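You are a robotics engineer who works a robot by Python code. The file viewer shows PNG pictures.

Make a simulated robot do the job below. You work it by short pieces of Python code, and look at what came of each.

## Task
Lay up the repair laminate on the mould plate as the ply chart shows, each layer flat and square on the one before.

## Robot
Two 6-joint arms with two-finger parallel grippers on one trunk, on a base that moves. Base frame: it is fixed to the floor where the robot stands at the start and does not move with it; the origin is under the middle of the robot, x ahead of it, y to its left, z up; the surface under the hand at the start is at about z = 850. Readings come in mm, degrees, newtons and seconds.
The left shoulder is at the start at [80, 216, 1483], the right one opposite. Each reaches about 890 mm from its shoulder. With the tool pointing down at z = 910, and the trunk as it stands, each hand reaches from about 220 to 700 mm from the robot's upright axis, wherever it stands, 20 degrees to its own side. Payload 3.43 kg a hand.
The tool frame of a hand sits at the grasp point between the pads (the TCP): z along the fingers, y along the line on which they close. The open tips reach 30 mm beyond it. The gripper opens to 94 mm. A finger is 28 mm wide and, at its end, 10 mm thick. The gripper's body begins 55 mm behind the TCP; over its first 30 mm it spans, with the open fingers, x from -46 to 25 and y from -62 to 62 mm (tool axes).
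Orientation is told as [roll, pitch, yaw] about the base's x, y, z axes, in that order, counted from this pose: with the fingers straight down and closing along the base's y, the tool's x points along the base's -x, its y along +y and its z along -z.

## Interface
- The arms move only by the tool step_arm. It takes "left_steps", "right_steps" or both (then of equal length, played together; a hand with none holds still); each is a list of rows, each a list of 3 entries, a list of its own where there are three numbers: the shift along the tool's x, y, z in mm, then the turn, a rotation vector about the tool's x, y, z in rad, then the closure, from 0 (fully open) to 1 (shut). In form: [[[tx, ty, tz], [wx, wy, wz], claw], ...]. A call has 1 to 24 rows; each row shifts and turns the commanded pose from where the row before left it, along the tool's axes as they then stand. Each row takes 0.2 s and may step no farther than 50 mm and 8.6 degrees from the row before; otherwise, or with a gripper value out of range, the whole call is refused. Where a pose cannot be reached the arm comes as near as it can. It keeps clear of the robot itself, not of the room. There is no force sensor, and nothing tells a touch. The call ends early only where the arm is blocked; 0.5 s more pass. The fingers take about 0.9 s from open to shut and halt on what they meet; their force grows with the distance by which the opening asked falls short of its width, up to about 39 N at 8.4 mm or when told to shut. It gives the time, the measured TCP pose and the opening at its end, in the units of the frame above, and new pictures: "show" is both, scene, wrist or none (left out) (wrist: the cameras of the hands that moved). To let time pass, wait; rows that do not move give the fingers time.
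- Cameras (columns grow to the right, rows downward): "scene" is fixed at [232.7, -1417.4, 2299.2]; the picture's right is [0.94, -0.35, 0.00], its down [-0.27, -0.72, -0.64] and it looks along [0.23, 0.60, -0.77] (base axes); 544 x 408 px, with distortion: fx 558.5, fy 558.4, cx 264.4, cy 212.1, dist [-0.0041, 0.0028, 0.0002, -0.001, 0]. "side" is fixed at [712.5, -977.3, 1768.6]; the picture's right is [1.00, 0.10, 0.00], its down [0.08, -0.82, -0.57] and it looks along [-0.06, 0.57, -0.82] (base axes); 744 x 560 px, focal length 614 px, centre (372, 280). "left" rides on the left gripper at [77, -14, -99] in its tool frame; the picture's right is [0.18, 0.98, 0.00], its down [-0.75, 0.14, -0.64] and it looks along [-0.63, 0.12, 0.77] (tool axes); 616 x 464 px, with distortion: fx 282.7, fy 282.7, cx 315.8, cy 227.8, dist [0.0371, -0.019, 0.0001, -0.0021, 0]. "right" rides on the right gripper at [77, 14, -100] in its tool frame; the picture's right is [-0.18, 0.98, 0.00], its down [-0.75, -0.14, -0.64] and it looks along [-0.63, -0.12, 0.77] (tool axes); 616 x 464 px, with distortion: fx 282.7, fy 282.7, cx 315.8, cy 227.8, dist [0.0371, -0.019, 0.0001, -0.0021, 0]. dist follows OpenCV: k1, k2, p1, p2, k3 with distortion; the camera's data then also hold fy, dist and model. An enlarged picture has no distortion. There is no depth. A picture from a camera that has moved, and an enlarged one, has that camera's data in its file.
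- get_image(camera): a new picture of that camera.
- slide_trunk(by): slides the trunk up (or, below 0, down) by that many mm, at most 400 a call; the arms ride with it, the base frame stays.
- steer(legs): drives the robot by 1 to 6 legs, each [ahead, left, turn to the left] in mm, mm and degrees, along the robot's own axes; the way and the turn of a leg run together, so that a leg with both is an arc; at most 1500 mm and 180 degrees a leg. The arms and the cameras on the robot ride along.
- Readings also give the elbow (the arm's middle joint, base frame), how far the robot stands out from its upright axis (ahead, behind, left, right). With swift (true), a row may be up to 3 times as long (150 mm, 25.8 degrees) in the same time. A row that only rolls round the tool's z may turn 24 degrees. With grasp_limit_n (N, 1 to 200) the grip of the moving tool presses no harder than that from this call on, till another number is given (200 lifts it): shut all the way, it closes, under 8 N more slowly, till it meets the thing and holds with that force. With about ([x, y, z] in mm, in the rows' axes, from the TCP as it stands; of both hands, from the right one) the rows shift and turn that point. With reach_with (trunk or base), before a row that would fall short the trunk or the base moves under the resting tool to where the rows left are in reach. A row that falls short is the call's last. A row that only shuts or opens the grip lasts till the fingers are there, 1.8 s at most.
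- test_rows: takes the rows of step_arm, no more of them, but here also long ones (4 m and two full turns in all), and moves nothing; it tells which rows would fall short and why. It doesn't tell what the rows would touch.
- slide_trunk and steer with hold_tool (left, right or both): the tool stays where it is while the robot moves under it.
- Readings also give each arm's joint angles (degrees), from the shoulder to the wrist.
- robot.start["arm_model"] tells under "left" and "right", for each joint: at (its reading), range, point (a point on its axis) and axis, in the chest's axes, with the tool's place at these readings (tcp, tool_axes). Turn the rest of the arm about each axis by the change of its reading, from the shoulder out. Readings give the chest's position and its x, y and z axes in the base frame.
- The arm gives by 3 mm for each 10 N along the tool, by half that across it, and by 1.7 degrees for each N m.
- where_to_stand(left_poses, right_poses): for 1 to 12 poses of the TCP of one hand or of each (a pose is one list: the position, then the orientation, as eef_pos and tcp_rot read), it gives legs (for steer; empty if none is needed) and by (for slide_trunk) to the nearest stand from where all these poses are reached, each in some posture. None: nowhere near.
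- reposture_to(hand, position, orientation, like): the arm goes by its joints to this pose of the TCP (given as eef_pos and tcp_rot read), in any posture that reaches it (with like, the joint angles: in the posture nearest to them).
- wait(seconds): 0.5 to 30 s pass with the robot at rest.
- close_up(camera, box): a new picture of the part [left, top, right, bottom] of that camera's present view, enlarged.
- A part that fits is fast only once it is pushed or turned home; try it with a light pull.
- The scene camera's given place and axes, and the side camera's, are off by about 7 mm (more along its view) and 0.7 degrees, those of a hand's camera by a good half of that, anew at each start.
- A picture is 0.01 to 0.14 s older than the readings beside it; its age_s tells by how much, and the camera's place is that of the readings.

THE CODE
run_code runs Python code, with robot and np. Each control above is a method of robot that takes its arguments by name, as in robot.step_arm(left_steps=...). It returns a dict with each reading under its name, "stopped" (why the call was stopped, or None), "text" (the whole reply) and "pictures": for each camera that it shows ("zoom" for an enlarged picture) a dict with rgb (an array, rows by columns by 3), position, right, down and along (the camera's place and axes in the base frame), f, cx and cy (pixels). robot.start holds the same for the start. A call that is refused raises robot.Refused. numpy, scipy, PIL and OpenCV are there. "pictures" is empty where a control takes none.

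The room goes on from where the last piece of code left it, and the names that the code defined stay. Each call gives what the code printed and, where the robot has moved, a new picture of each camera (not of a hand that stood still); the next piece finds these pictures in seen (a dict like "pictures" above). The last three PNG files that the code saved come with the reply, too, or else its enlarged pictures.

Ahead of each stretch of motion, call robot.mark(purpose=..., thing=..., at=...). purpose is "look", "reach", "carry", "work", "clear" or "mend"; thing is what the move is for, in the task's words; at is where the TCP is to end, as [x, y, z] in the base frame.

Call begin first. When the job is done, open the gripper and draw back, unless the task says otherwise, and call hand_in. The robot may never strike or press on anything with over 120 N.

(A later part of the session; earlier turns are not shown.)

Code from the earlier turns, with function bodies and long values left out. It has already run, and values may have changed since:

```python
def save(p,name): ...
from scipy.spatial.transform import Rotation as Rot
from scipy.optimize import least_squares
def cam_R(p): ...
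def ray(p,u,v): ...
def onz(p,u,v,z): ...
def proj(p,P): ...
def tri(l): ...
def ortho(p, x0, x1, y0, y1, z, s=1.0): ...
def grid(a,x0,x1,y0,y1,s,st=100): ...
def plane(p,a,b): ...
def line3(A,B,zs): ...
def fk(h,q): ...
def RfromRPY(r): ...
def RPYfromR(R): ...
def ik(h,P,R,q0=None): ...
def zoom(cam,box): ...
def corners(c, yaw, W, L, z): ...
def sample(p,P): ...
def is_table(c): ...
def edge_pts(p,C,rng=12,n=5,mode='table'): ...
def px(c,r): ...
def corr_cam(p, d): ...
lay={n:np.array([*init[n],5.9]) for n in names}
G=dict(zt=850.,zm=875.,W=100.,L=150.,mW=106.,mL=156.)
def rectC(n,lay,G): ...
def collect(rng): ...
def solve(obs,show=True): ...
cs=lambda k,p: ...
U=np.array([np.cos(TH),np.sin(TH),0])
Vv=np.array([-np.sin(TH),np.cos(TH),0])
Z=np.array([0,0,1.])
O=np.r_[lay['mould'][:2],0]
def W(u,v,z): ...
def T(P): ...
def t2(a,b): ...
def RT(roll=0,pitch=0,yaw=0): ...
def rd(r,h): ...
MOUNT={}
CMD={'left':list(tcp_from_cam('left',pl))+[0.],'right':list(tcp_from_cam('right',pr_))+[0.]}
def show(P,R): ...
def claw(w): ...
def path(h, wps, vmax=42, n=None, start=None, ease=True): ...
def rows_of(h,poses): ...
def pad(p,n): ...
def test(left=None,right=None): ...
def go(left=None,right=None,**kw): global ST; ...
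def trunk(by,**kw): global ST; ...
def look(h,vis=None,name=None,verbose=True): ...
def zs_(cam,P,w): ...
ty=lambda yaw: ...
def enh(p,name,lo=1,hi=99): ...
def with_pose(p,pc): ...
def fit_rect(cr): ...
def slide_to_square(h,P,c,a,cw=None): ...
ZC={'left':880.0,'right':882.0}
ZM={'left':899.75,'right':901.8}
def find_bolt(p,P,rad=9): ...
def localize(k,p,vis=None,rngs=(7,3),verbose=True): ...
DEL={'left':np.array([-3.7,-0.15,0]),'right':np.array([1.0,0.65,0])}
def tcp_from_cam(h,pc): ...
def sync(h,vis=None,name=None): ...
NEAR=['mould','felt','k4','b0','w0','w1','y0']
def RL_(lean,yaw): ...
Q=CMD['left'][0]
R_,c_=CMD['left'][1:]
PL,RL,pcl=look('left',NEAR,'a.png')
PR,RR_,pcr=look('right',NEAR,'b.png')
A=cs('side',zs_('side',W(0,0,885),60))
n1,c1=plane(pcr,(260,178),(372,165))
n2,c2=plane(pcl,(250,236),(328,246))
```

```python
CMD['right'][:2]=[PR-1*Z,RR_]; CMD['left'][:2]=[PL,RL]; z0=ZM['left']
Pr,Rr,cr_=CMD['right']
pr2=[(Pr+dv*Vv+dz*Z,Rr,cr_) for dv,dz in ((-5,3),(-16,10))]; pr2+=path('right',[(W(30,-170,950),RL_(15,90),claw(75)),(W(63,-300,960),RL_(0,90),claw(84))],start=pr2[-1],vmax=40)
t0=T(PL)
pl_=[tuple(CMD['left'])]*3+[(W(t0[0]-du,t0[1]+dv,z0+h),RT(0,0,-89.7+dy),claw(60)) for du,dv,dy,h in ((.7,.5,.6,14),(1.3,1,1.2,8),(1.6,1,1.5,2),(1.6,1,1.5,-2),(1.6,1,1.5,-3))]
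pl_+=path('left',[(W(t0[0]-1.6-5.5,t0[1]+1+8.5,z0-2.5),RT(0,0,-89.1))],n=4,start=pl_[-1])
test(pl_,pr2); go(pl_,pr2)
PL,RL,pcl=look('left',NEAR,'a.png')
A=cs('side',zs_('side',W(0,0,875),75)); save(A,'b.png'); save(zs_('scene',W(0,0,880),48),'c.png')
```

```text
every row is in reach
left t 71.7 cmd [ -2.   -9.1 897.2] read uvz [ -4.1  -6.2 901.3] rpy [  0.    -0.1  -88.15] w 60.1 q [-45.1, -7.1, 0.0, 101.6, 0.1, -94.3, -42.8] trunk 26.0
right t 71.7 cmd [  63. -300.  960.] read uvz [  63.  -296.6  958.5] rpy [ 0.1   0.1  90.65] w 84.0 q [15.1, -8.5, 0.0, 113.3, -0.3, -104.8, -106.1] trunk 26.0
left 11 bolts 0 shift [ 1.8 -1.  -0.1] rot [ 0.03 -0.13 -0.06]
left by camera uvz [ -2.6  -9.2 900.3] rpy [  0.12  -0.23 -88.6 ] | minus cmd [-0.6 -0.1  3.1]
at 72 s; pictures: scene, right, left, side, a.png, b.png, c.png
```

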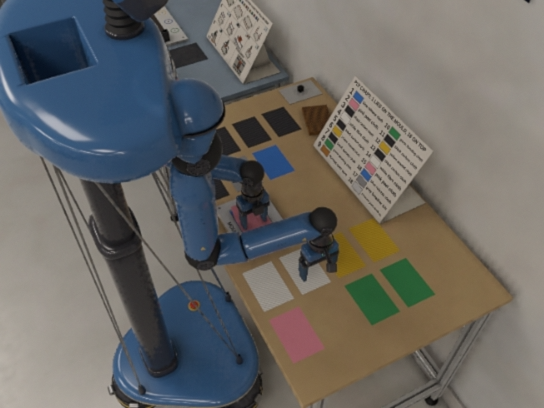

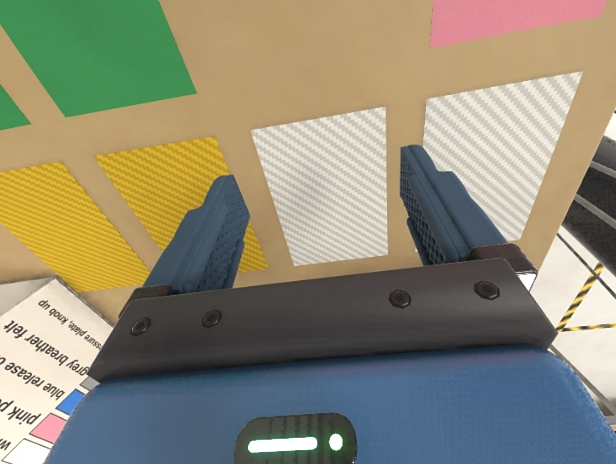

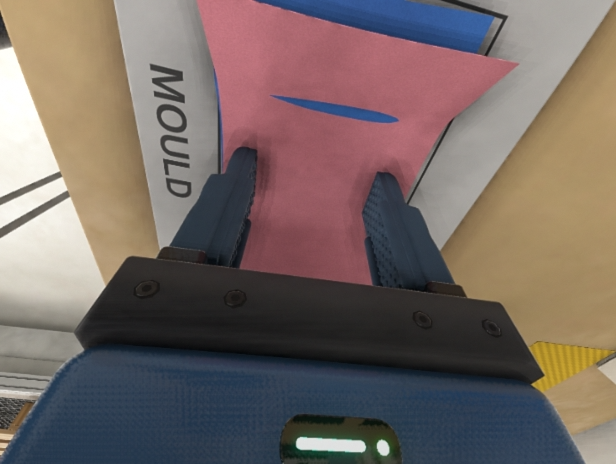

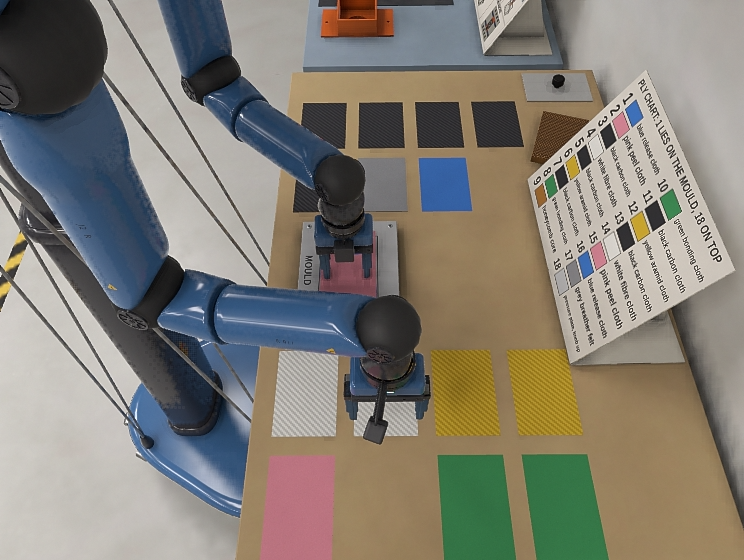

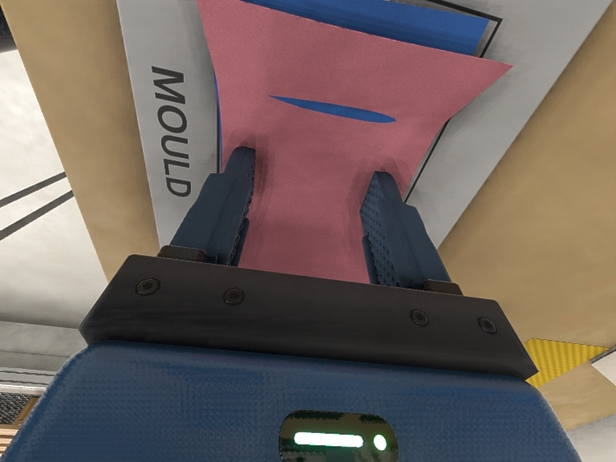

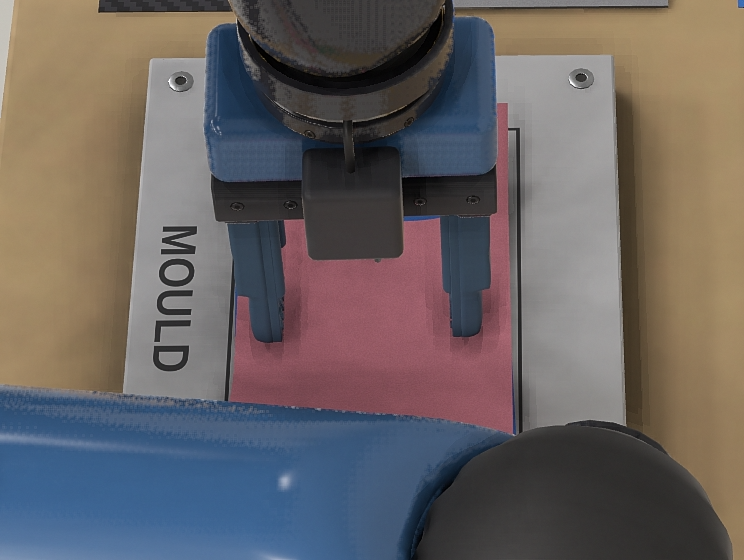

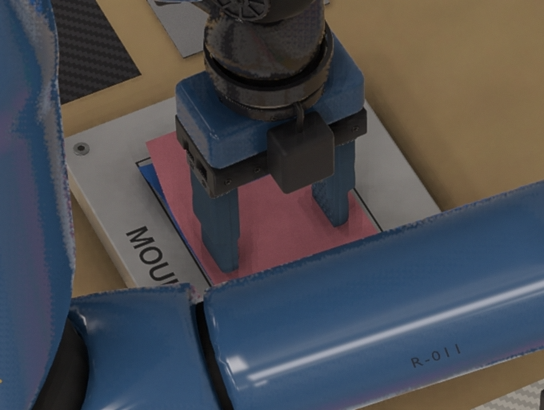

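```python
robot.mark(purpose='clear',thing='pink peel cloth',at=[float(x) for x in W(0,20,965)])
Q=CMD['left'][0]; R_,c_=CMD['left'][1:]
go(left=[(Q+dv*Vv+dz*Z,R_,c_) for dv,dz in ((0,4),(0,9),(0,15),(0,23),(2,35),(10,52),(22,65),(28,68))])
PL,RL,pcl=look('left',NEAR,'a.png')
A=cs('side',zs_('side',W(0,0,875),75)); save(A,'b.png'); B=cs('scene',zs_('scene',W(0,0,880),48)); save(B,'c.png')
```

```text
left t 73.6 cmd [ -2.   18.9 965.2] read uvz [ -3.2  22.1 967.7] rpy [ -0.1   -0.1  -88.15] w 60.1 q [-41.3, -9.3, 0.0, 115.6, 0.1, -106.2, -46.7] trunk 26.0
left 25 bolts 1 shift [ 0.9  0.7 -1.3] rot [ 0.16 -0.18  0.06]
left by camera uvz [ -1.9  20.6 966.1] rpy [  0.14   0.   -88.56] | minus cmd [0.1 1.7 0.9]
at 74 s; pictures: scene, left, side, a.png, b.png, c.png
```

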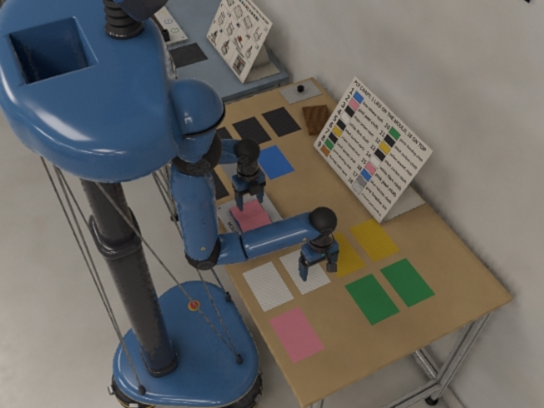

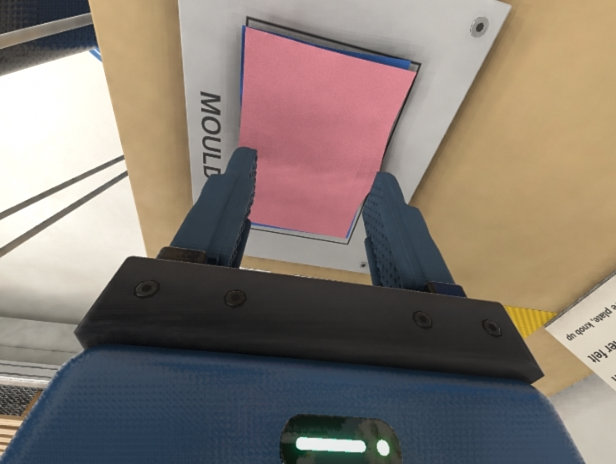

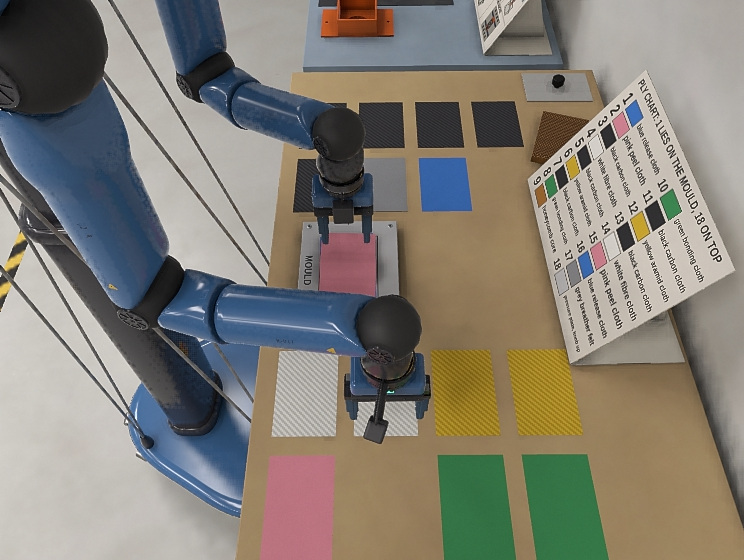

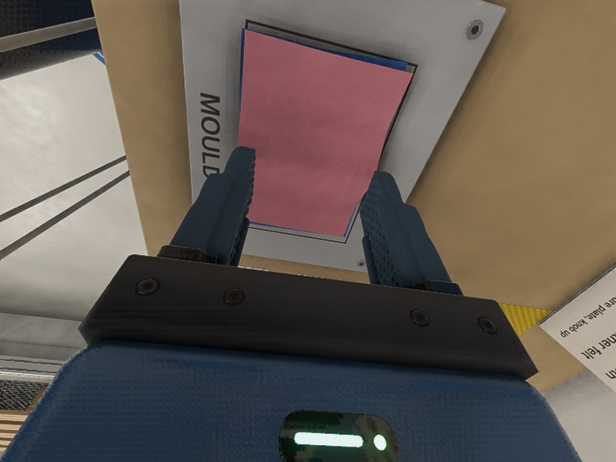

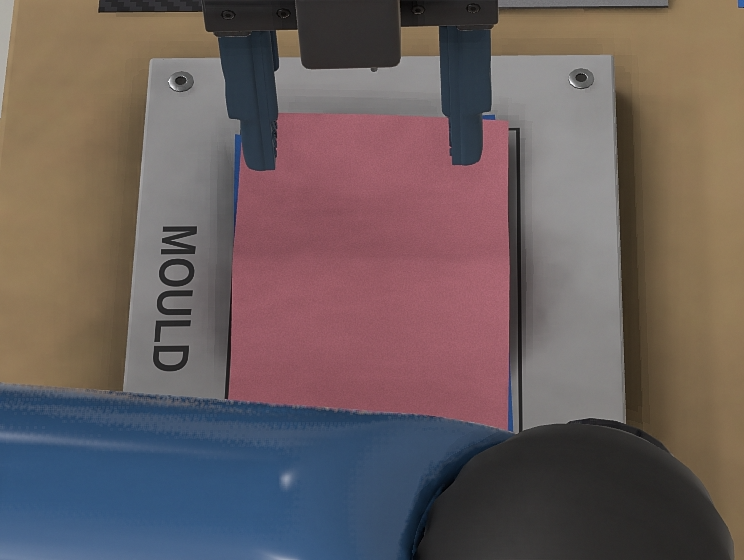

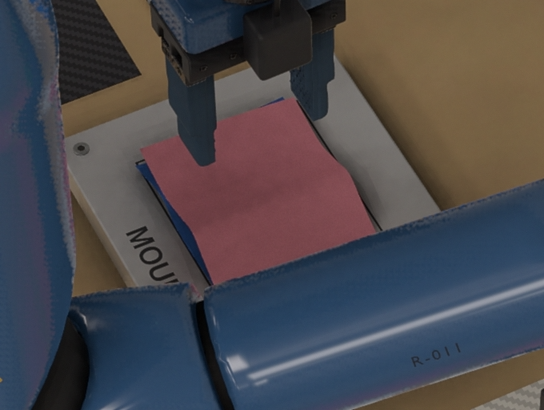

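```python
print('ridge far',T(tri([(A,510,258),(B,348,172)])).round(1),'ridge near',T(tri([(A,232,258),(B,192,222)])).round(1))
print('left far',T(tri([(A,508,121),(B,296,98),(pcl,412,73)])).round(1),'left near',T(tri([(B,141,150),(pcl,246,29)])).round(1))
print('blue left far',T(tri([(A,495,115),(pcl,406,62),(B,283,97)])).round(1),'near',T(tri([(A,234,135),(pcl,242,29)])).round(1))
print('right end pink',T(onz(pcl,345,237,869)).round(1),T(onz(pcl,252,221,869)).round(1))
CMD['left'][:2]=[PL,RL]
robot.mark(purpose='reach',thing='black carbon cloth',at=[float(x) for x in W(319.4,410.1,880)])
ps=path('left',[(W(80,150,990),RT(0,0,-90),claw(75)),(W(290,385,985),RT(0,0,-90),claw(84)),(W(319.4,410.1,955),)],vmax=46)
test(left=ps); go(left=ps); trunk(-55)
PL,RL,pcl=look('left',['k3','k2','b0'],'a.png')
```

```text
ridge far [ 49.2   4.  883.6] ridge near [-50.6   0.4 894.1]
left far [ 49.1  74.1 875.9] left near [-50.3  75.  881.1]
blue left far [ 43.6  78.8 874.4] near [-54.9  73.3 870.4]
right end pink [ 49.5 -68.7 869. ] [-37.7 -68.1 869. ]
every row is in reach
left t 76.9 cmd [319.4 410.1 955. ] read uvz [313.4 413.2 955.2] rpy [ -0.4    0.1  -89.85] w 83.0 q [20.2, 39.9, 0.0, 44.4, -0.2, -84.6, -109.9] trunk 26.0
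trunk moved -55.0 None
left 23 bolts 0 shift [ 4.6 -0.1 -0.1] rot [-0.08 -0.12  0.01]
left by camera uvz [318.2 410.3 898.5] rpy [ -0.27   0.07 -90.25] | minus cmd [-1.2  0.2 -1.5]
at 78 s; pictures: scene, right, left, side, a.png
```

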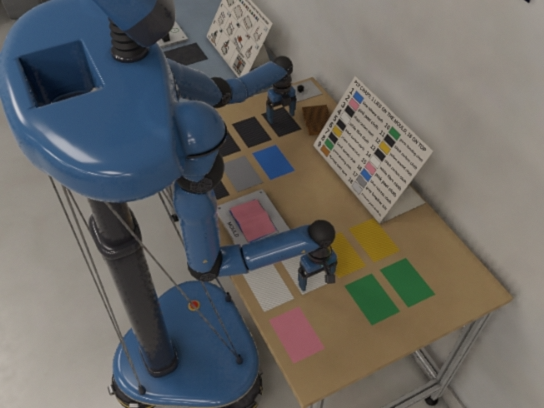

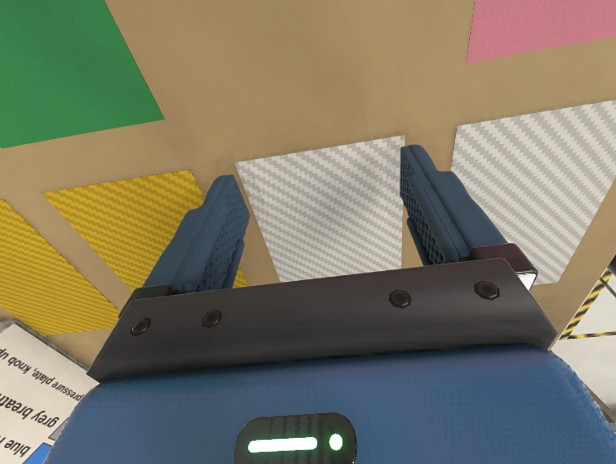

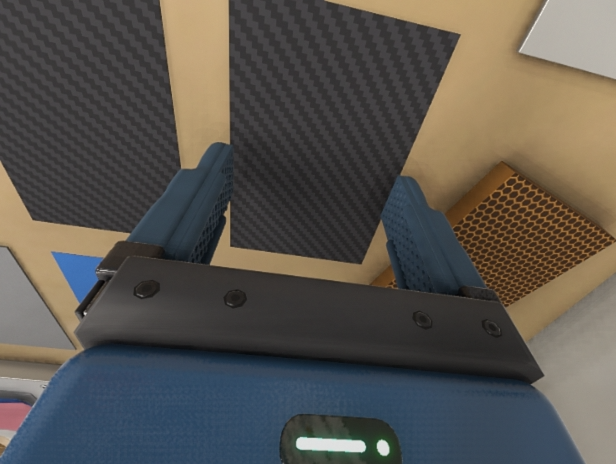

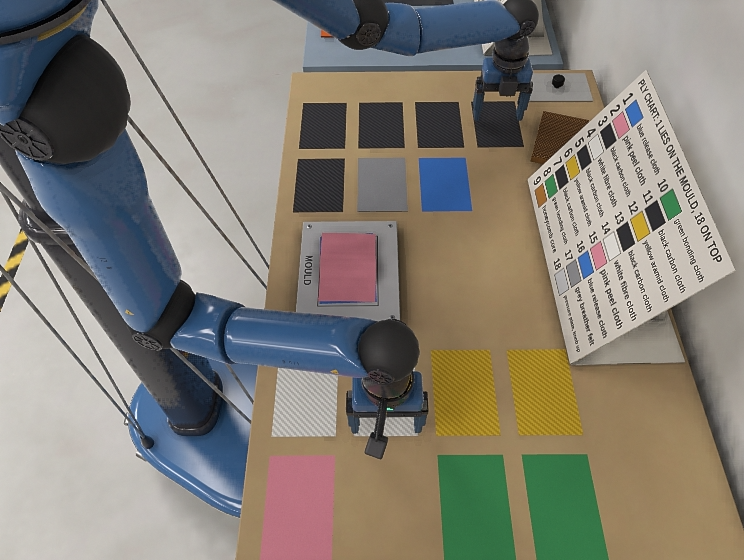

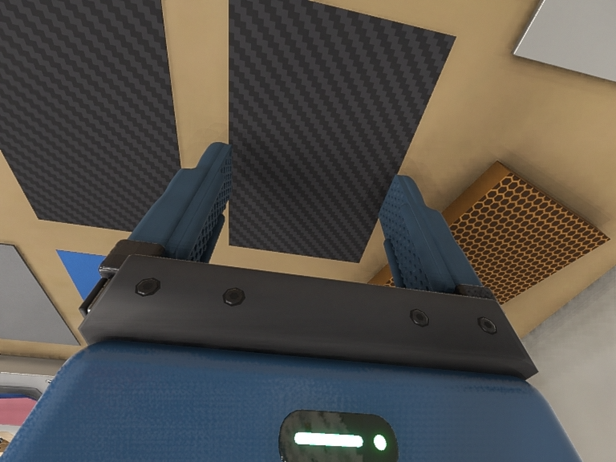

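```python
CMD['left'][:2]=[PL,RL]
for uv in ((229,145),(393,177)):
    o,d=ray(pcl,*uv); o=RL.T@(o-PL); d=RL.T@d; print('tip corner (tool)',(o+d*(12-o[0])/d[0]).round(1))
zc=ZC['left']; c=(319.4,410.1); Ry=RT(0,0,-90)
ps=[(W(*c,zc+dz),Ry,claw(w)) for dz,w in ((10,80),(3,80),(-1.5,80),(-2.5,80),(-2.5,76),(-2,71),(-0.5,66),(2,62),(4,60),(4.5,60))]
go(left=ps)
PL,RL,pcl=look('left',['k2','b0'],'a.png')
save(zs_('side',W(*c,870),55),'b.png'); save(zs_('scene',W(*c,870),34),'c.png')
```

```text
tip corner (tool) [ 12.  -44.7  33.8]
tip corner (tool) [12.  41.3 31.2]
left t 82.0 cmd [319.4 410.1 884.5] read uvz [314.  413.7 885. ] rpy [  0.     0.   -89.85] w 62.5 q [20.2, 40.5, 0.0, 40.7, -0.1, -81.2, -109.9] trunk 81.0
left 6 bolts 0 shift [-1.6  0.1 -1.3] rot [-0.02  0.02 -0.02]
left by camera uvz [312.1 410.5 885. ] rpy [ -0.12   0.14 -90.32] | minus cmd [-7.3  0.4  0.5]
at 82 s; pictures: scene, left, side, a.png, b.png, c.png
```

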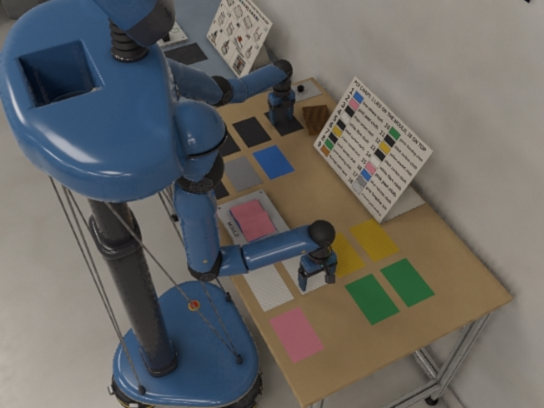

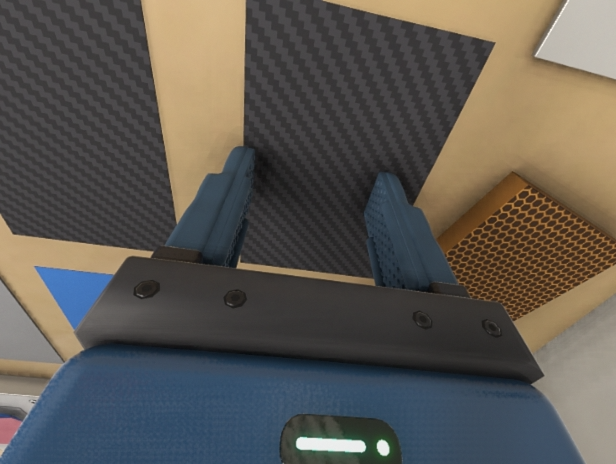

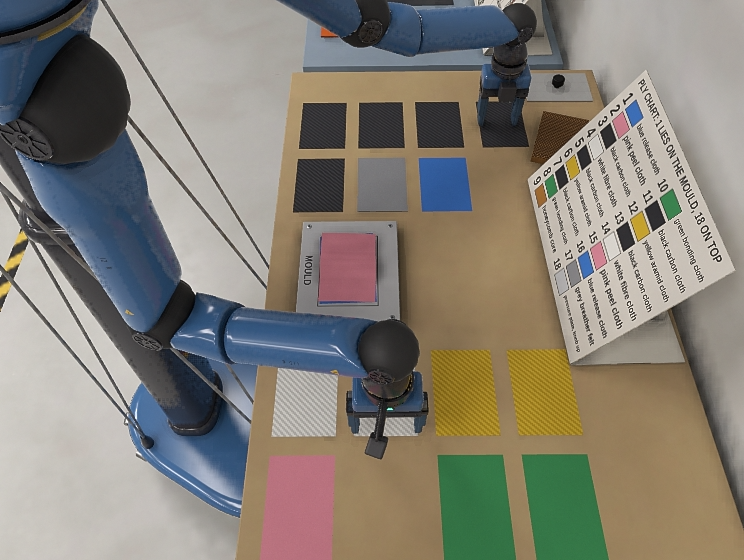

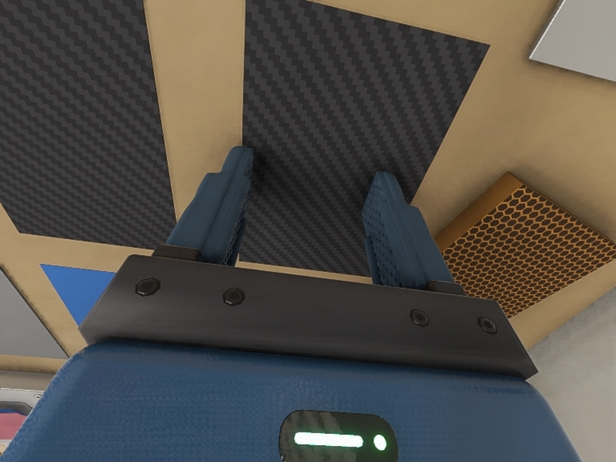

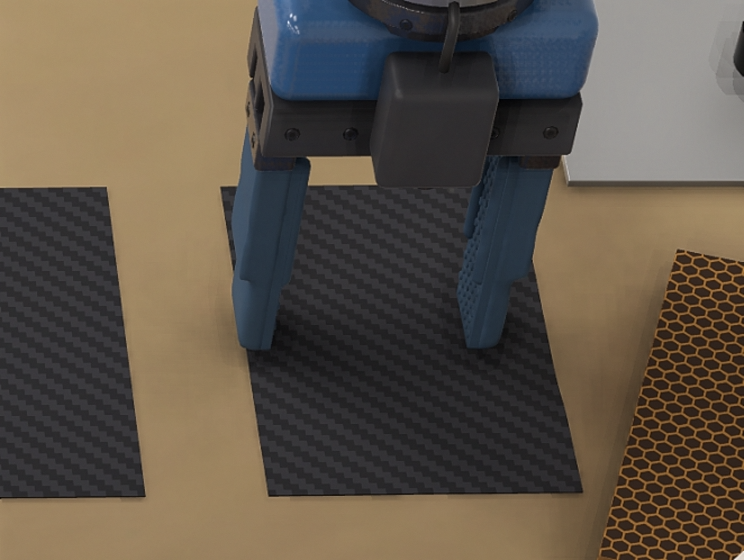

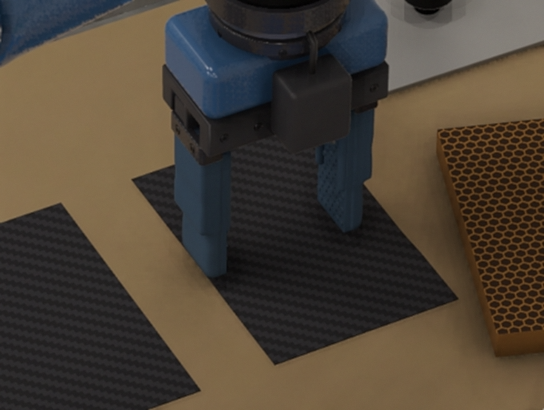

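```python
PSI=np.radians(0.47); TOFF=-1.3*U+0.3*Vv; DZ={'left':-1.2,'right':1.0}
def read2lay(h,P,R):
    Rz=Rot.from_euler('z',-PSI).as_matrix(); return O+Rz@(P-O-TOFF)+DZ[h]*Z, Rz@R
_loc=localize
def localize(k,p,vis=None,rngs=(6,3),verbose=True):
    t,Rm=MOUNT[k]; Rr=cam_R(p).T@Rm.T; Pr=p['position']-Rr@t
    Pl,_=read2lay(k,Pr,Rr); q=dict(p); q['position']=p['position']+(Pl-Pr-Rr@DEL[k])
    return _loc(k,q,vis,rngs,verbose)
BIAS={'left':np.zeros(3),'right':np.zeros(3)}
def edge_fit(pc,n,rng=12):
    # centre and yaw of a flat cloth from its edges in a posed picture
    for r in (rng,4):
        C=rectC(n,lay,G); E=edge_pts(pc,C,r,n=7)
        def f(x):
            C=corners(x,x[2],100.1,150.2,C_z); o=[]
            for e,uv,Q,t in E:
                d=C[(e+1)%4]-C[e]; d/=np.linalg.norm(d); o.append(np.cross(d,Q-C[e])[2])
            return np.r_[o,(x-lay[n])*.01]
        C_z=C[0,2]; lay[n]=least_squares(f,lay[n],loss='cauchy',f_scale=.3).x
    print(n,len(E),T(np.r_[lay[n][:2],0])[:2].round(1),round(lay[n][2]-5.85,2))
edge_fit(cs('side',zs_('side',W(*c,870),55)),'k3')
PL,RL,pcl=sync('left',['k2','k3','b0'])
c=tuple(T(np.r_[lay['k3'][:2],0])[:2]); Ry=RT(0,0,-90+lay['k3'][2]-5.85)
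ps=[(W(u,c[1],zc+dz),Ry,claw(w)) for u,dz,w in ((c[0]-5,6,72),(c[0],7,80),(c[0],5,80),(c[0],2,80),(c[0],-2.5,80),(c[0],-4,80),(c[0],-4,75),(c[0],-4,69),(c[0],-3.5,62),(c[0],-3,62),(c[0],-3,62))]
go(left=ps)
PL,RL,pcl=look('left',['k2','b0'],'a.png')
save(zs_('side',W(*c,870),55),'b.png'); save(zs_('scene',W(*c,870),34),'c.png')
```

```text
k3 22 [330.  409.9] 0.3
left 26 bolts 0 shift [ 0.  -1.1 -0.4] rot [-0.03 -0.15  0.02]
left by camera uvz [318.9 410.  884.8] rpy [  0.04   0.11 -90.28] | minus cmd [-0.5 -0.1  0.3]
left t 85.4 cmd [330.  409.9 877. ] read uvz [327.6 412.1 881.9] rpy [  0.2    0.   -88.95] w 61.5 q [19.8, 46.1, 0.0, 29.0, -0.1, -75.1, -108.7] trunk 81.0
left 16 bolts 0 shift [-1.  -0.4 -0.7] rot [ 0.08 -0.04  0.13]
left by camera uvz [331.8 410.9 880.4] rpy [  0.03   0.17 -89.41] | minus cmd [1.8 1.  3.4]
at 85 s; pictures: scene, left, side, a.png, b.png, c.png
```

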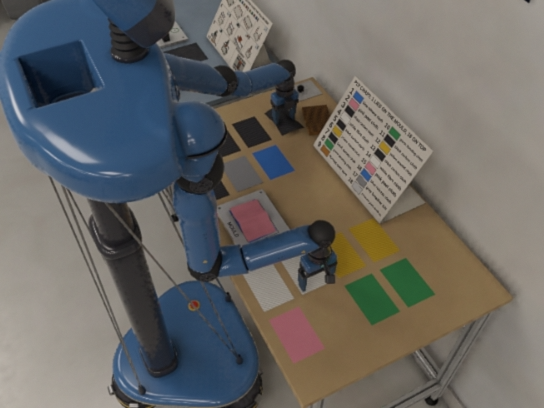

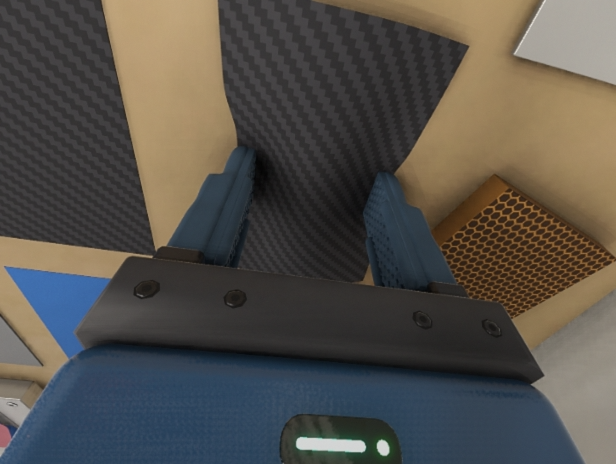

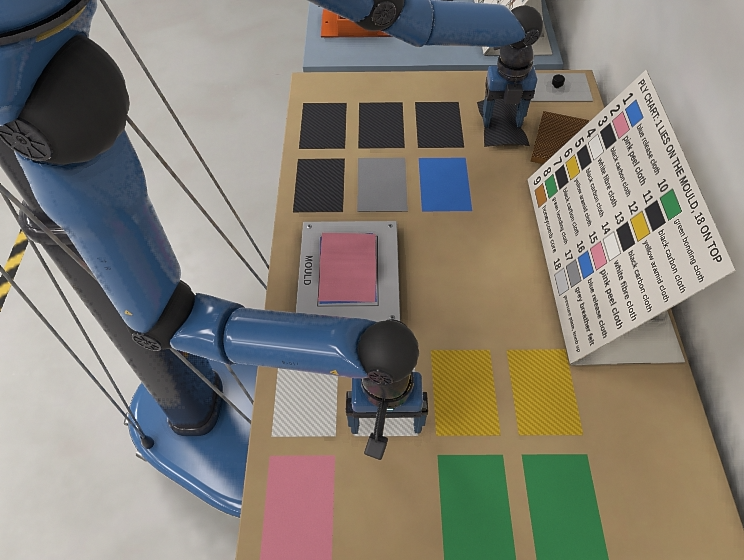

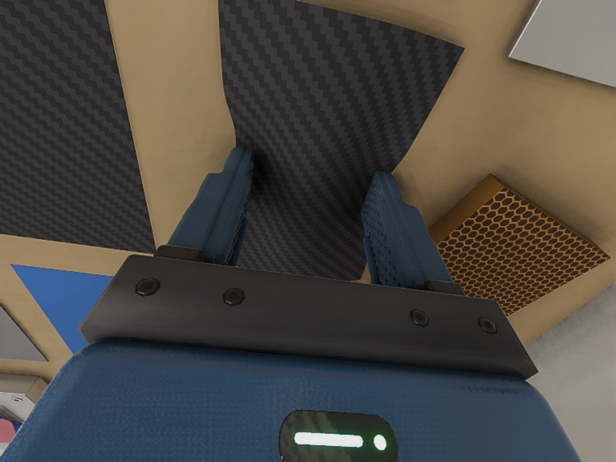

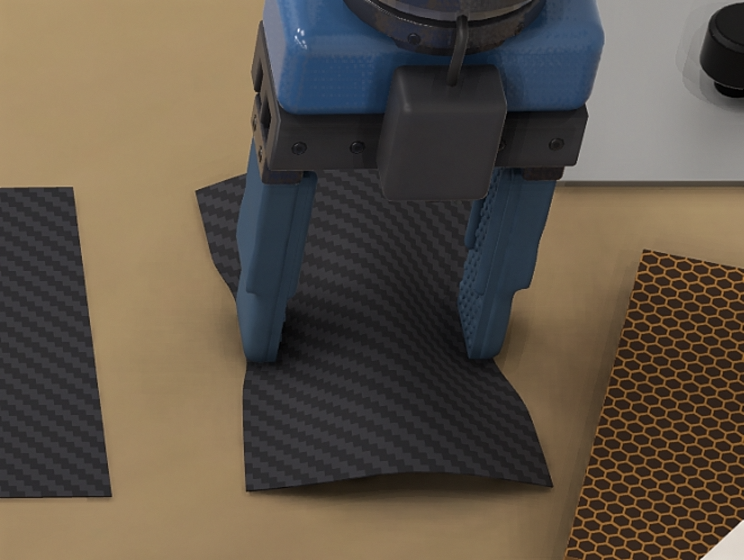

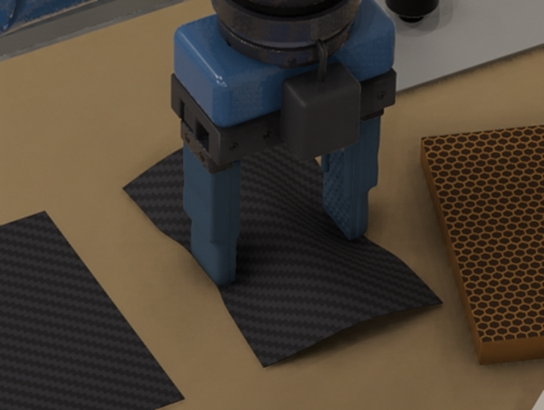

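```python
robot.mark(purpose='carry',thing='black carbon cloth',at=[float(x) for x in W(0,0,905)])
Q,Ry,_=CMD['left']
ps=[(Q+dz*Z,Ry,claw(w)) for dz,w in ((0,55),(0.5,48),(1,48),(2,48),(5,48),(10,48),(20,48),(34,48),(42,48))]
go(left=ps)
PL,RL,pcl=look('left',['k2','b0'],'a.png')
save(zs_('side',W(*c,890),55),'b.png'); save(zs_('scene',W(*c,890),34),'c.png')
```

```text
left t 88.1 cmd [330.  409.9 919. ] read uvz [327.  411.8 919. ] rpy [  0.2   -0.1  -89.05] w 47.7 q [19.8, 41.2, 0.0, 45.5, 0.0, -86.7, -108.8] trunk 81.0
left 20 bolts 0 shift [-0.3 -0.8  0.1] rot [-0.09 -0.13  0.07]
left by camera uvz [329.8 409.7 918. ] rpy [  0.09  -0.07 -89.46] | minus cmd [-0.2 -0.2 -1. ]
at 88 s; pictures: scene, left, side, a.png, b.png, c.png
```

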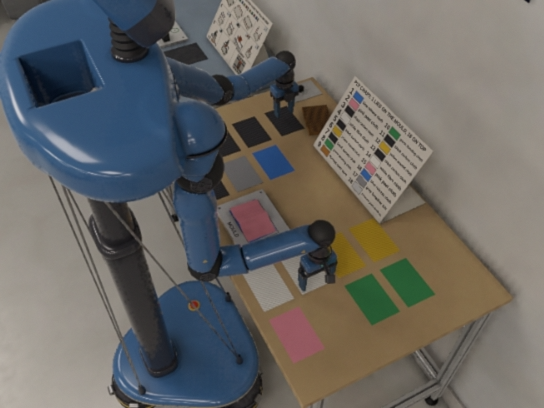

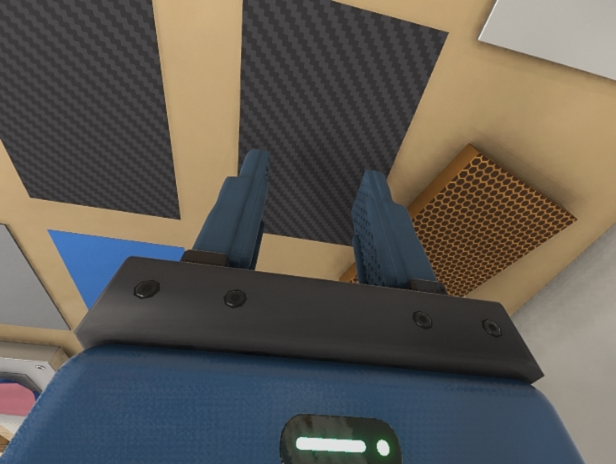

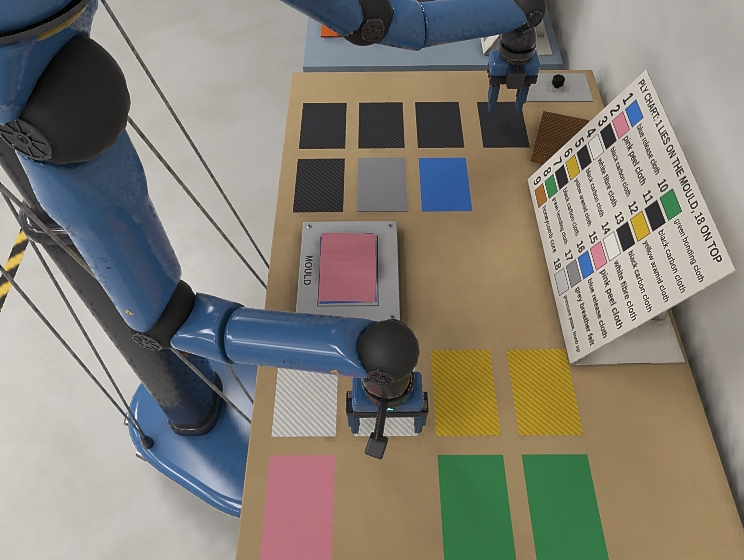

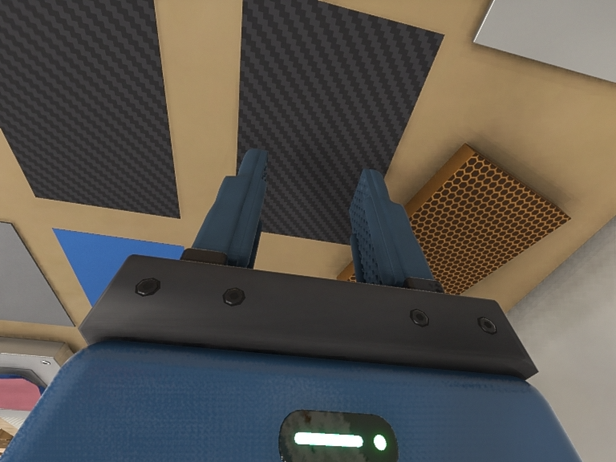

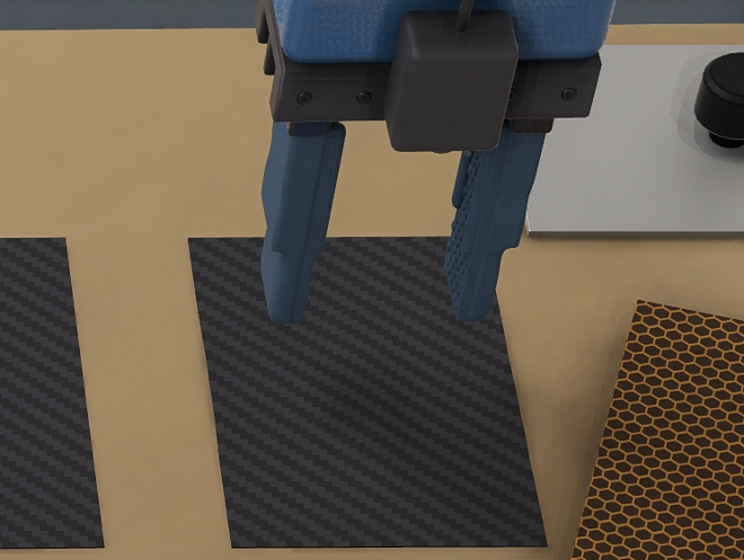

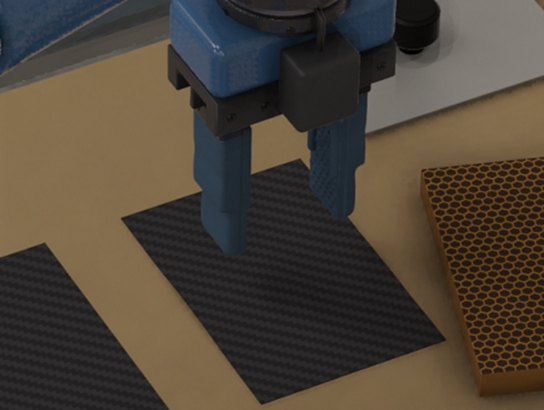

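```python
robot.mark(purpose='reach',thing='black carbon cloth',at=[float(x) for x in W(331,410,880)])
edge_fit(cs('side',zs_('side',W(*c,870),55)),'k3')
c=tuple(T(np.r_[lay['k3'][:2],0])[:2]); Ry=RT(0,0,-90+lay['k3'][2]-5.85)
CMD['left'][:2]=[PL,RL]
ps=[(W(*c,zc+dz),Ry,claw(w)) for dz,w in ((32,64),(22,79),(12,79),(4,79),(-2,79),(-3.5,79),(-3.5,70),(-3.5,58),(-3,46),(-2.5,34),(-2,34),(-1.5,34))]
go(left=ps)
save(zoom('left',[130,0,520,293]),'a.png')
robot.mark(purpose='carry',thing='black carbon cloth',at=[float(x) for x in W(0,0,905)])
go(left=[(W(*c,zc+dz),Ry,claw(34)) for dz in (1,5,12,23,34,39)])
PL,RL,pcl=look('left',['k2','b0'])
save(zs_('side',W(*c,890),55),'b.png'); save(zs_('scene',W(*c,890),34),'c.png')
```

```text
k3 25 [332.1 409.1] -0.32
left t 97.3 cmd [332.1 409.1 878.5] read uvz [327.3 412.8 881. ] rpy [  0.2    0.   -89.85] w 37.2 q [19.8, 46.1, 0.0, 29.3, 0.1, -75.2, -109.6] trunk 81.0
left t 99.0 cmd [332.1 409.1 919. ] read uvz [328.7 411.8 921.1] rpy [  0.1    0.   -89.85] w 33.4 q [19.7, 41.9, 0.0, 44.7, 0.1, -86.4, -109.5] trunk 81.0
left 19 bolts 0 shift [-0.9 -0.6 -0.2] rot [-0.06 -0.11  0.06]
left by camera uvz [332.8 409.7 920.3] rpy [  0.21  -0.06 -90.3 ] | minus cmd [0.7 0.6 1.3]
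at 99 s; pictures: scene, left, side, a.png, b.png, c.png
```

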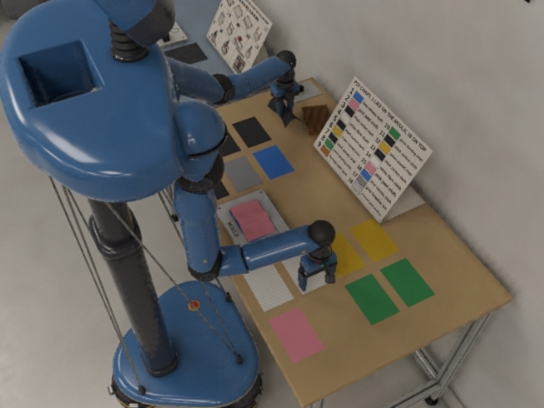

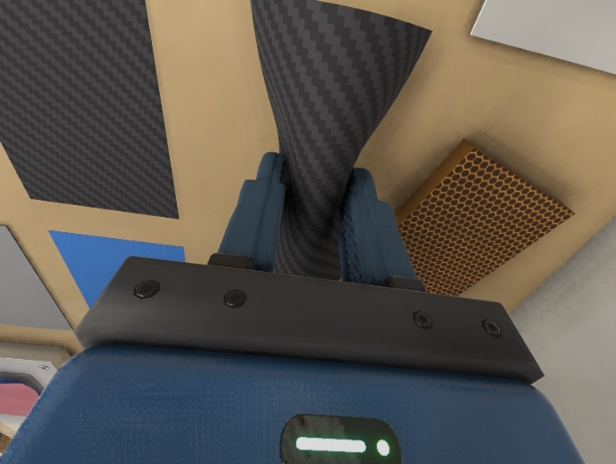

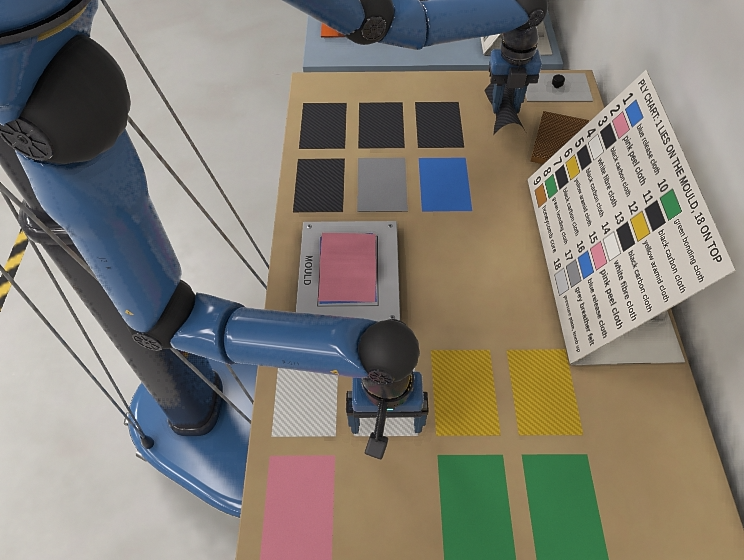

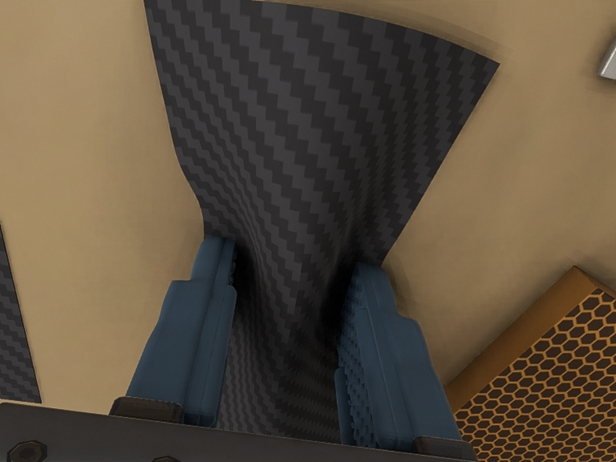

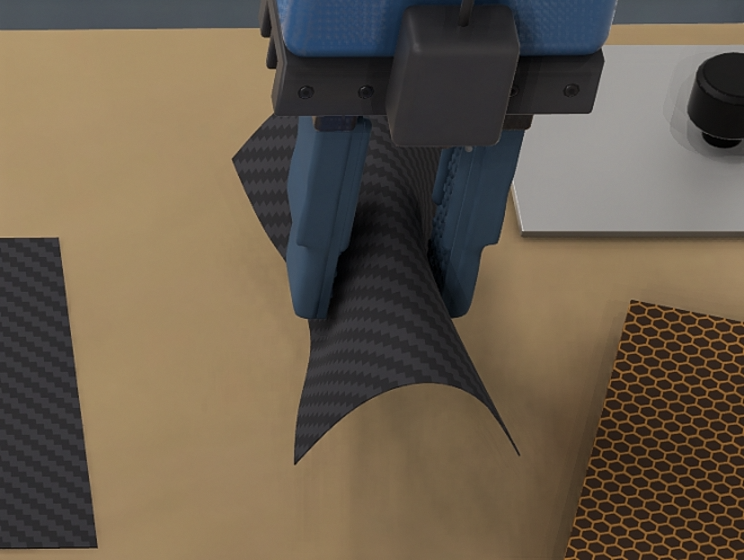

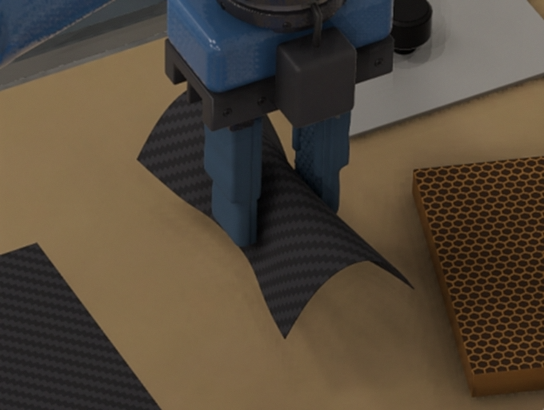

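```python
A=cs('side',zs_('side',W(*c,890),55)); B=cs('scene',zs_('scene',W(*c,890),34)); Hh=with_pose(seen['left'],pcl)
for nm,l in (('near right',[(A,295,464),(B,285,338)]),('far right',[(A,520,456),(B,414,290)]),('near left',[(A,232,159),(B,137,160)]),('far left',[(Hh,432,31),(B,216,70)][:1]+[(Hh,432,31)]),('ridge right',[(A,428,383),(B,345,266)])):
    if nm!='far left': print(nm,(T(tri(l))-T(PL)).round(1))
del lay['k3']
CMD['left'][:2]=[PL,RL]
trunk(55)
ps=path('left',[(W(230,300,985),RT(0,0,-90)),(W(25,35,975),),(W(0,0,950),)],vmax=44)
test(left=ps); go(left=ps)
PL,RL,pcl=look('left',NEAR,'a.png')
A=cs('side',zs_('side',W(0,0,890),75)); save(A,'b.png'); B=cs('scene',zs_('scene',W(0,0,890),48)); save(B,'c.png')
```

```text
near right [-33.7 -72.7 -39.8]
far right [ 36.  -71.9 -38.4]
near left [-38.3  71.7 -37.8]
ridge right [  6.3 -57.1 -22.4]
trunk moved 55.0 None
every row is in reach
left t 103.7 cmd [  0.   0. 950.] read uvz [ -2.1   0.2 955.9] rpy [ -0.2   -0.1  -89.85] w 33.4 q [-44.1, -7.0, 0.0, 111.1, 0.3, -104.3, -45.6] trunk 26.0
left 20 bolts 1 shift [-0.8 -1.  -0.6] rot [ 0.03 -0.3  -0.04]
left by camera uvz [ -1.4  -0.4 953.8] rpy [ -0.09  -0.05 -90.41] | minus cmd [-1.4 -0.4  3.8]
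at 104 s; pictures: scene, right, left, side, a.png, b.png, c.png
```

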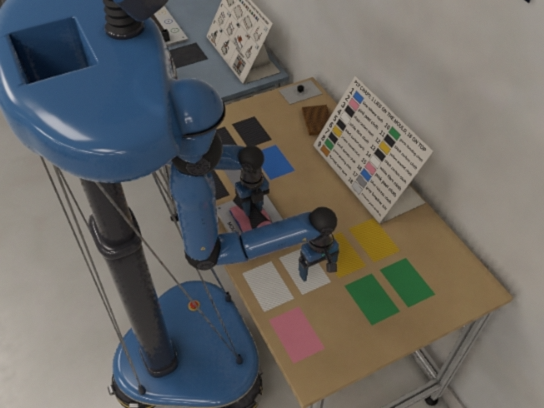

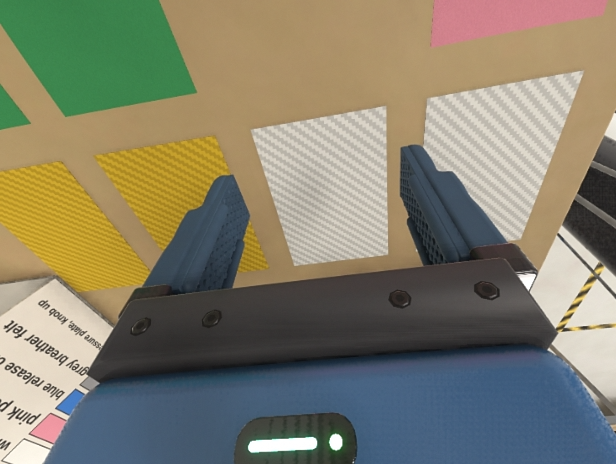

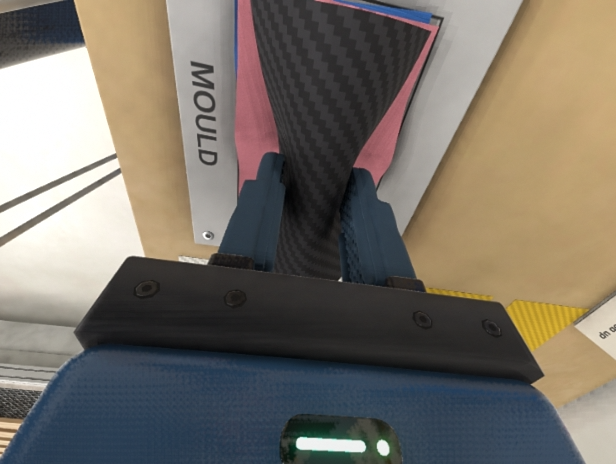

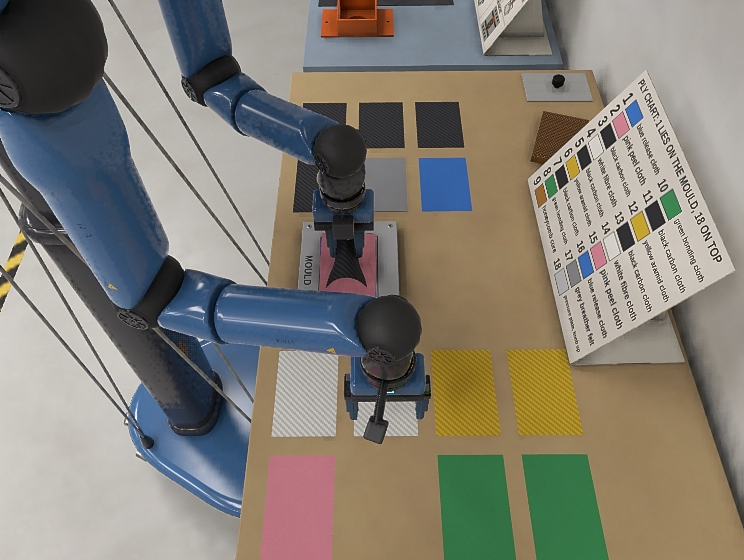

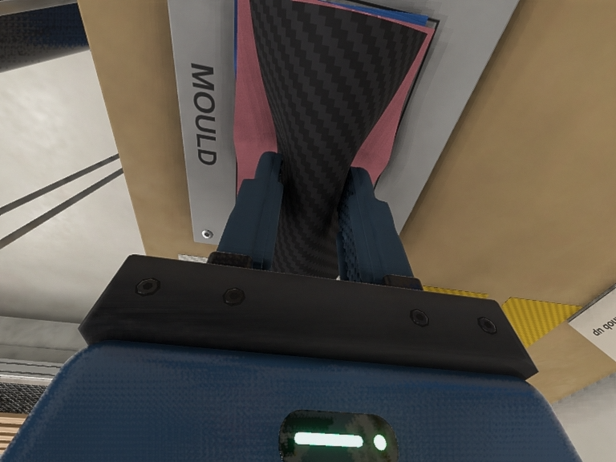

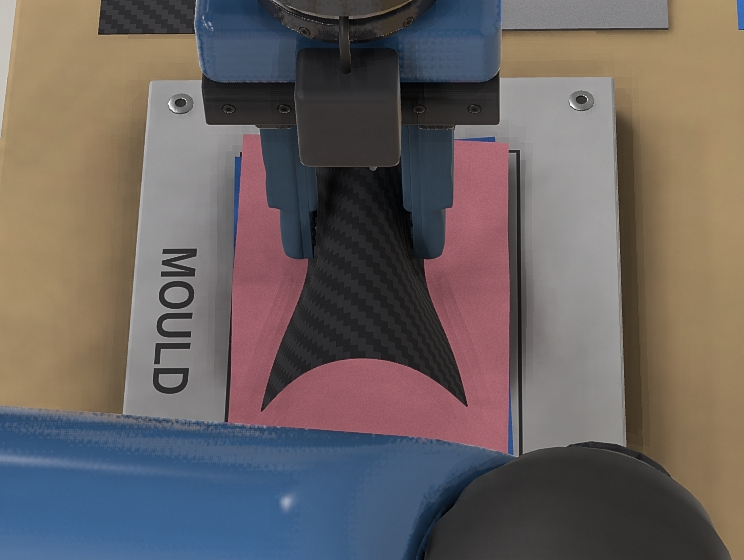

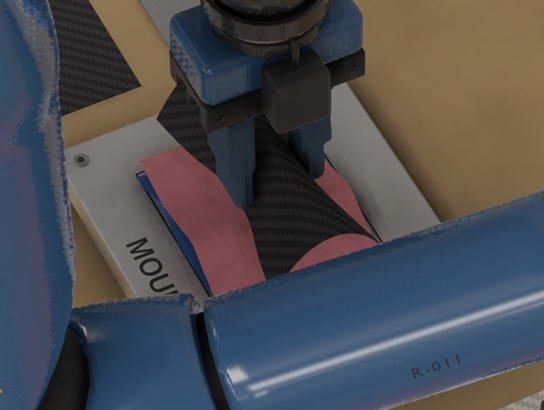

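```python
CMD['left'][:2]=[PL,RL]; z0=ZM['left']; Ry=RT(0,0,-90.8)
go(left=[(W(0,1,z0+dz),Ry,claw(w)) for dz,w in ((42,34),(31,34),(25,34),(24,46),(23,62),(23,80),(23,80),(23,80))])
PL,RL,pcl=look('left',NEAR,'a.png')
A=cs('side',zs_('side',W(0,0,890),75)); save(A,'b.png'); B=cs('scene',zs_('scene',W(0,0,890),48)); save(B,'c.png')
```

```text
left t 105.6 cmd [  0.    1.  922.8] read uvz [  0.3   0.5 922.1] rpy [ -0.4    0.3  -89.95] w 79.4 q [-43.8, -7.1, 0.0, 105.3, 0.0, -98.7, -45.9] trunk 26.0
left 8 bolts 0 shift [ 0.2  0.  -0.2] rot [ 0.01 -0.01 -0.04]
left by camera uvz [  1.7   2.6 921.4] rpy [ -0.44   0.38 -90.35] | minus cmd [ 1.7  1.6 -1.3]
at 106 s; pictures: scene, left, side, a.png, b.png, c.png
```

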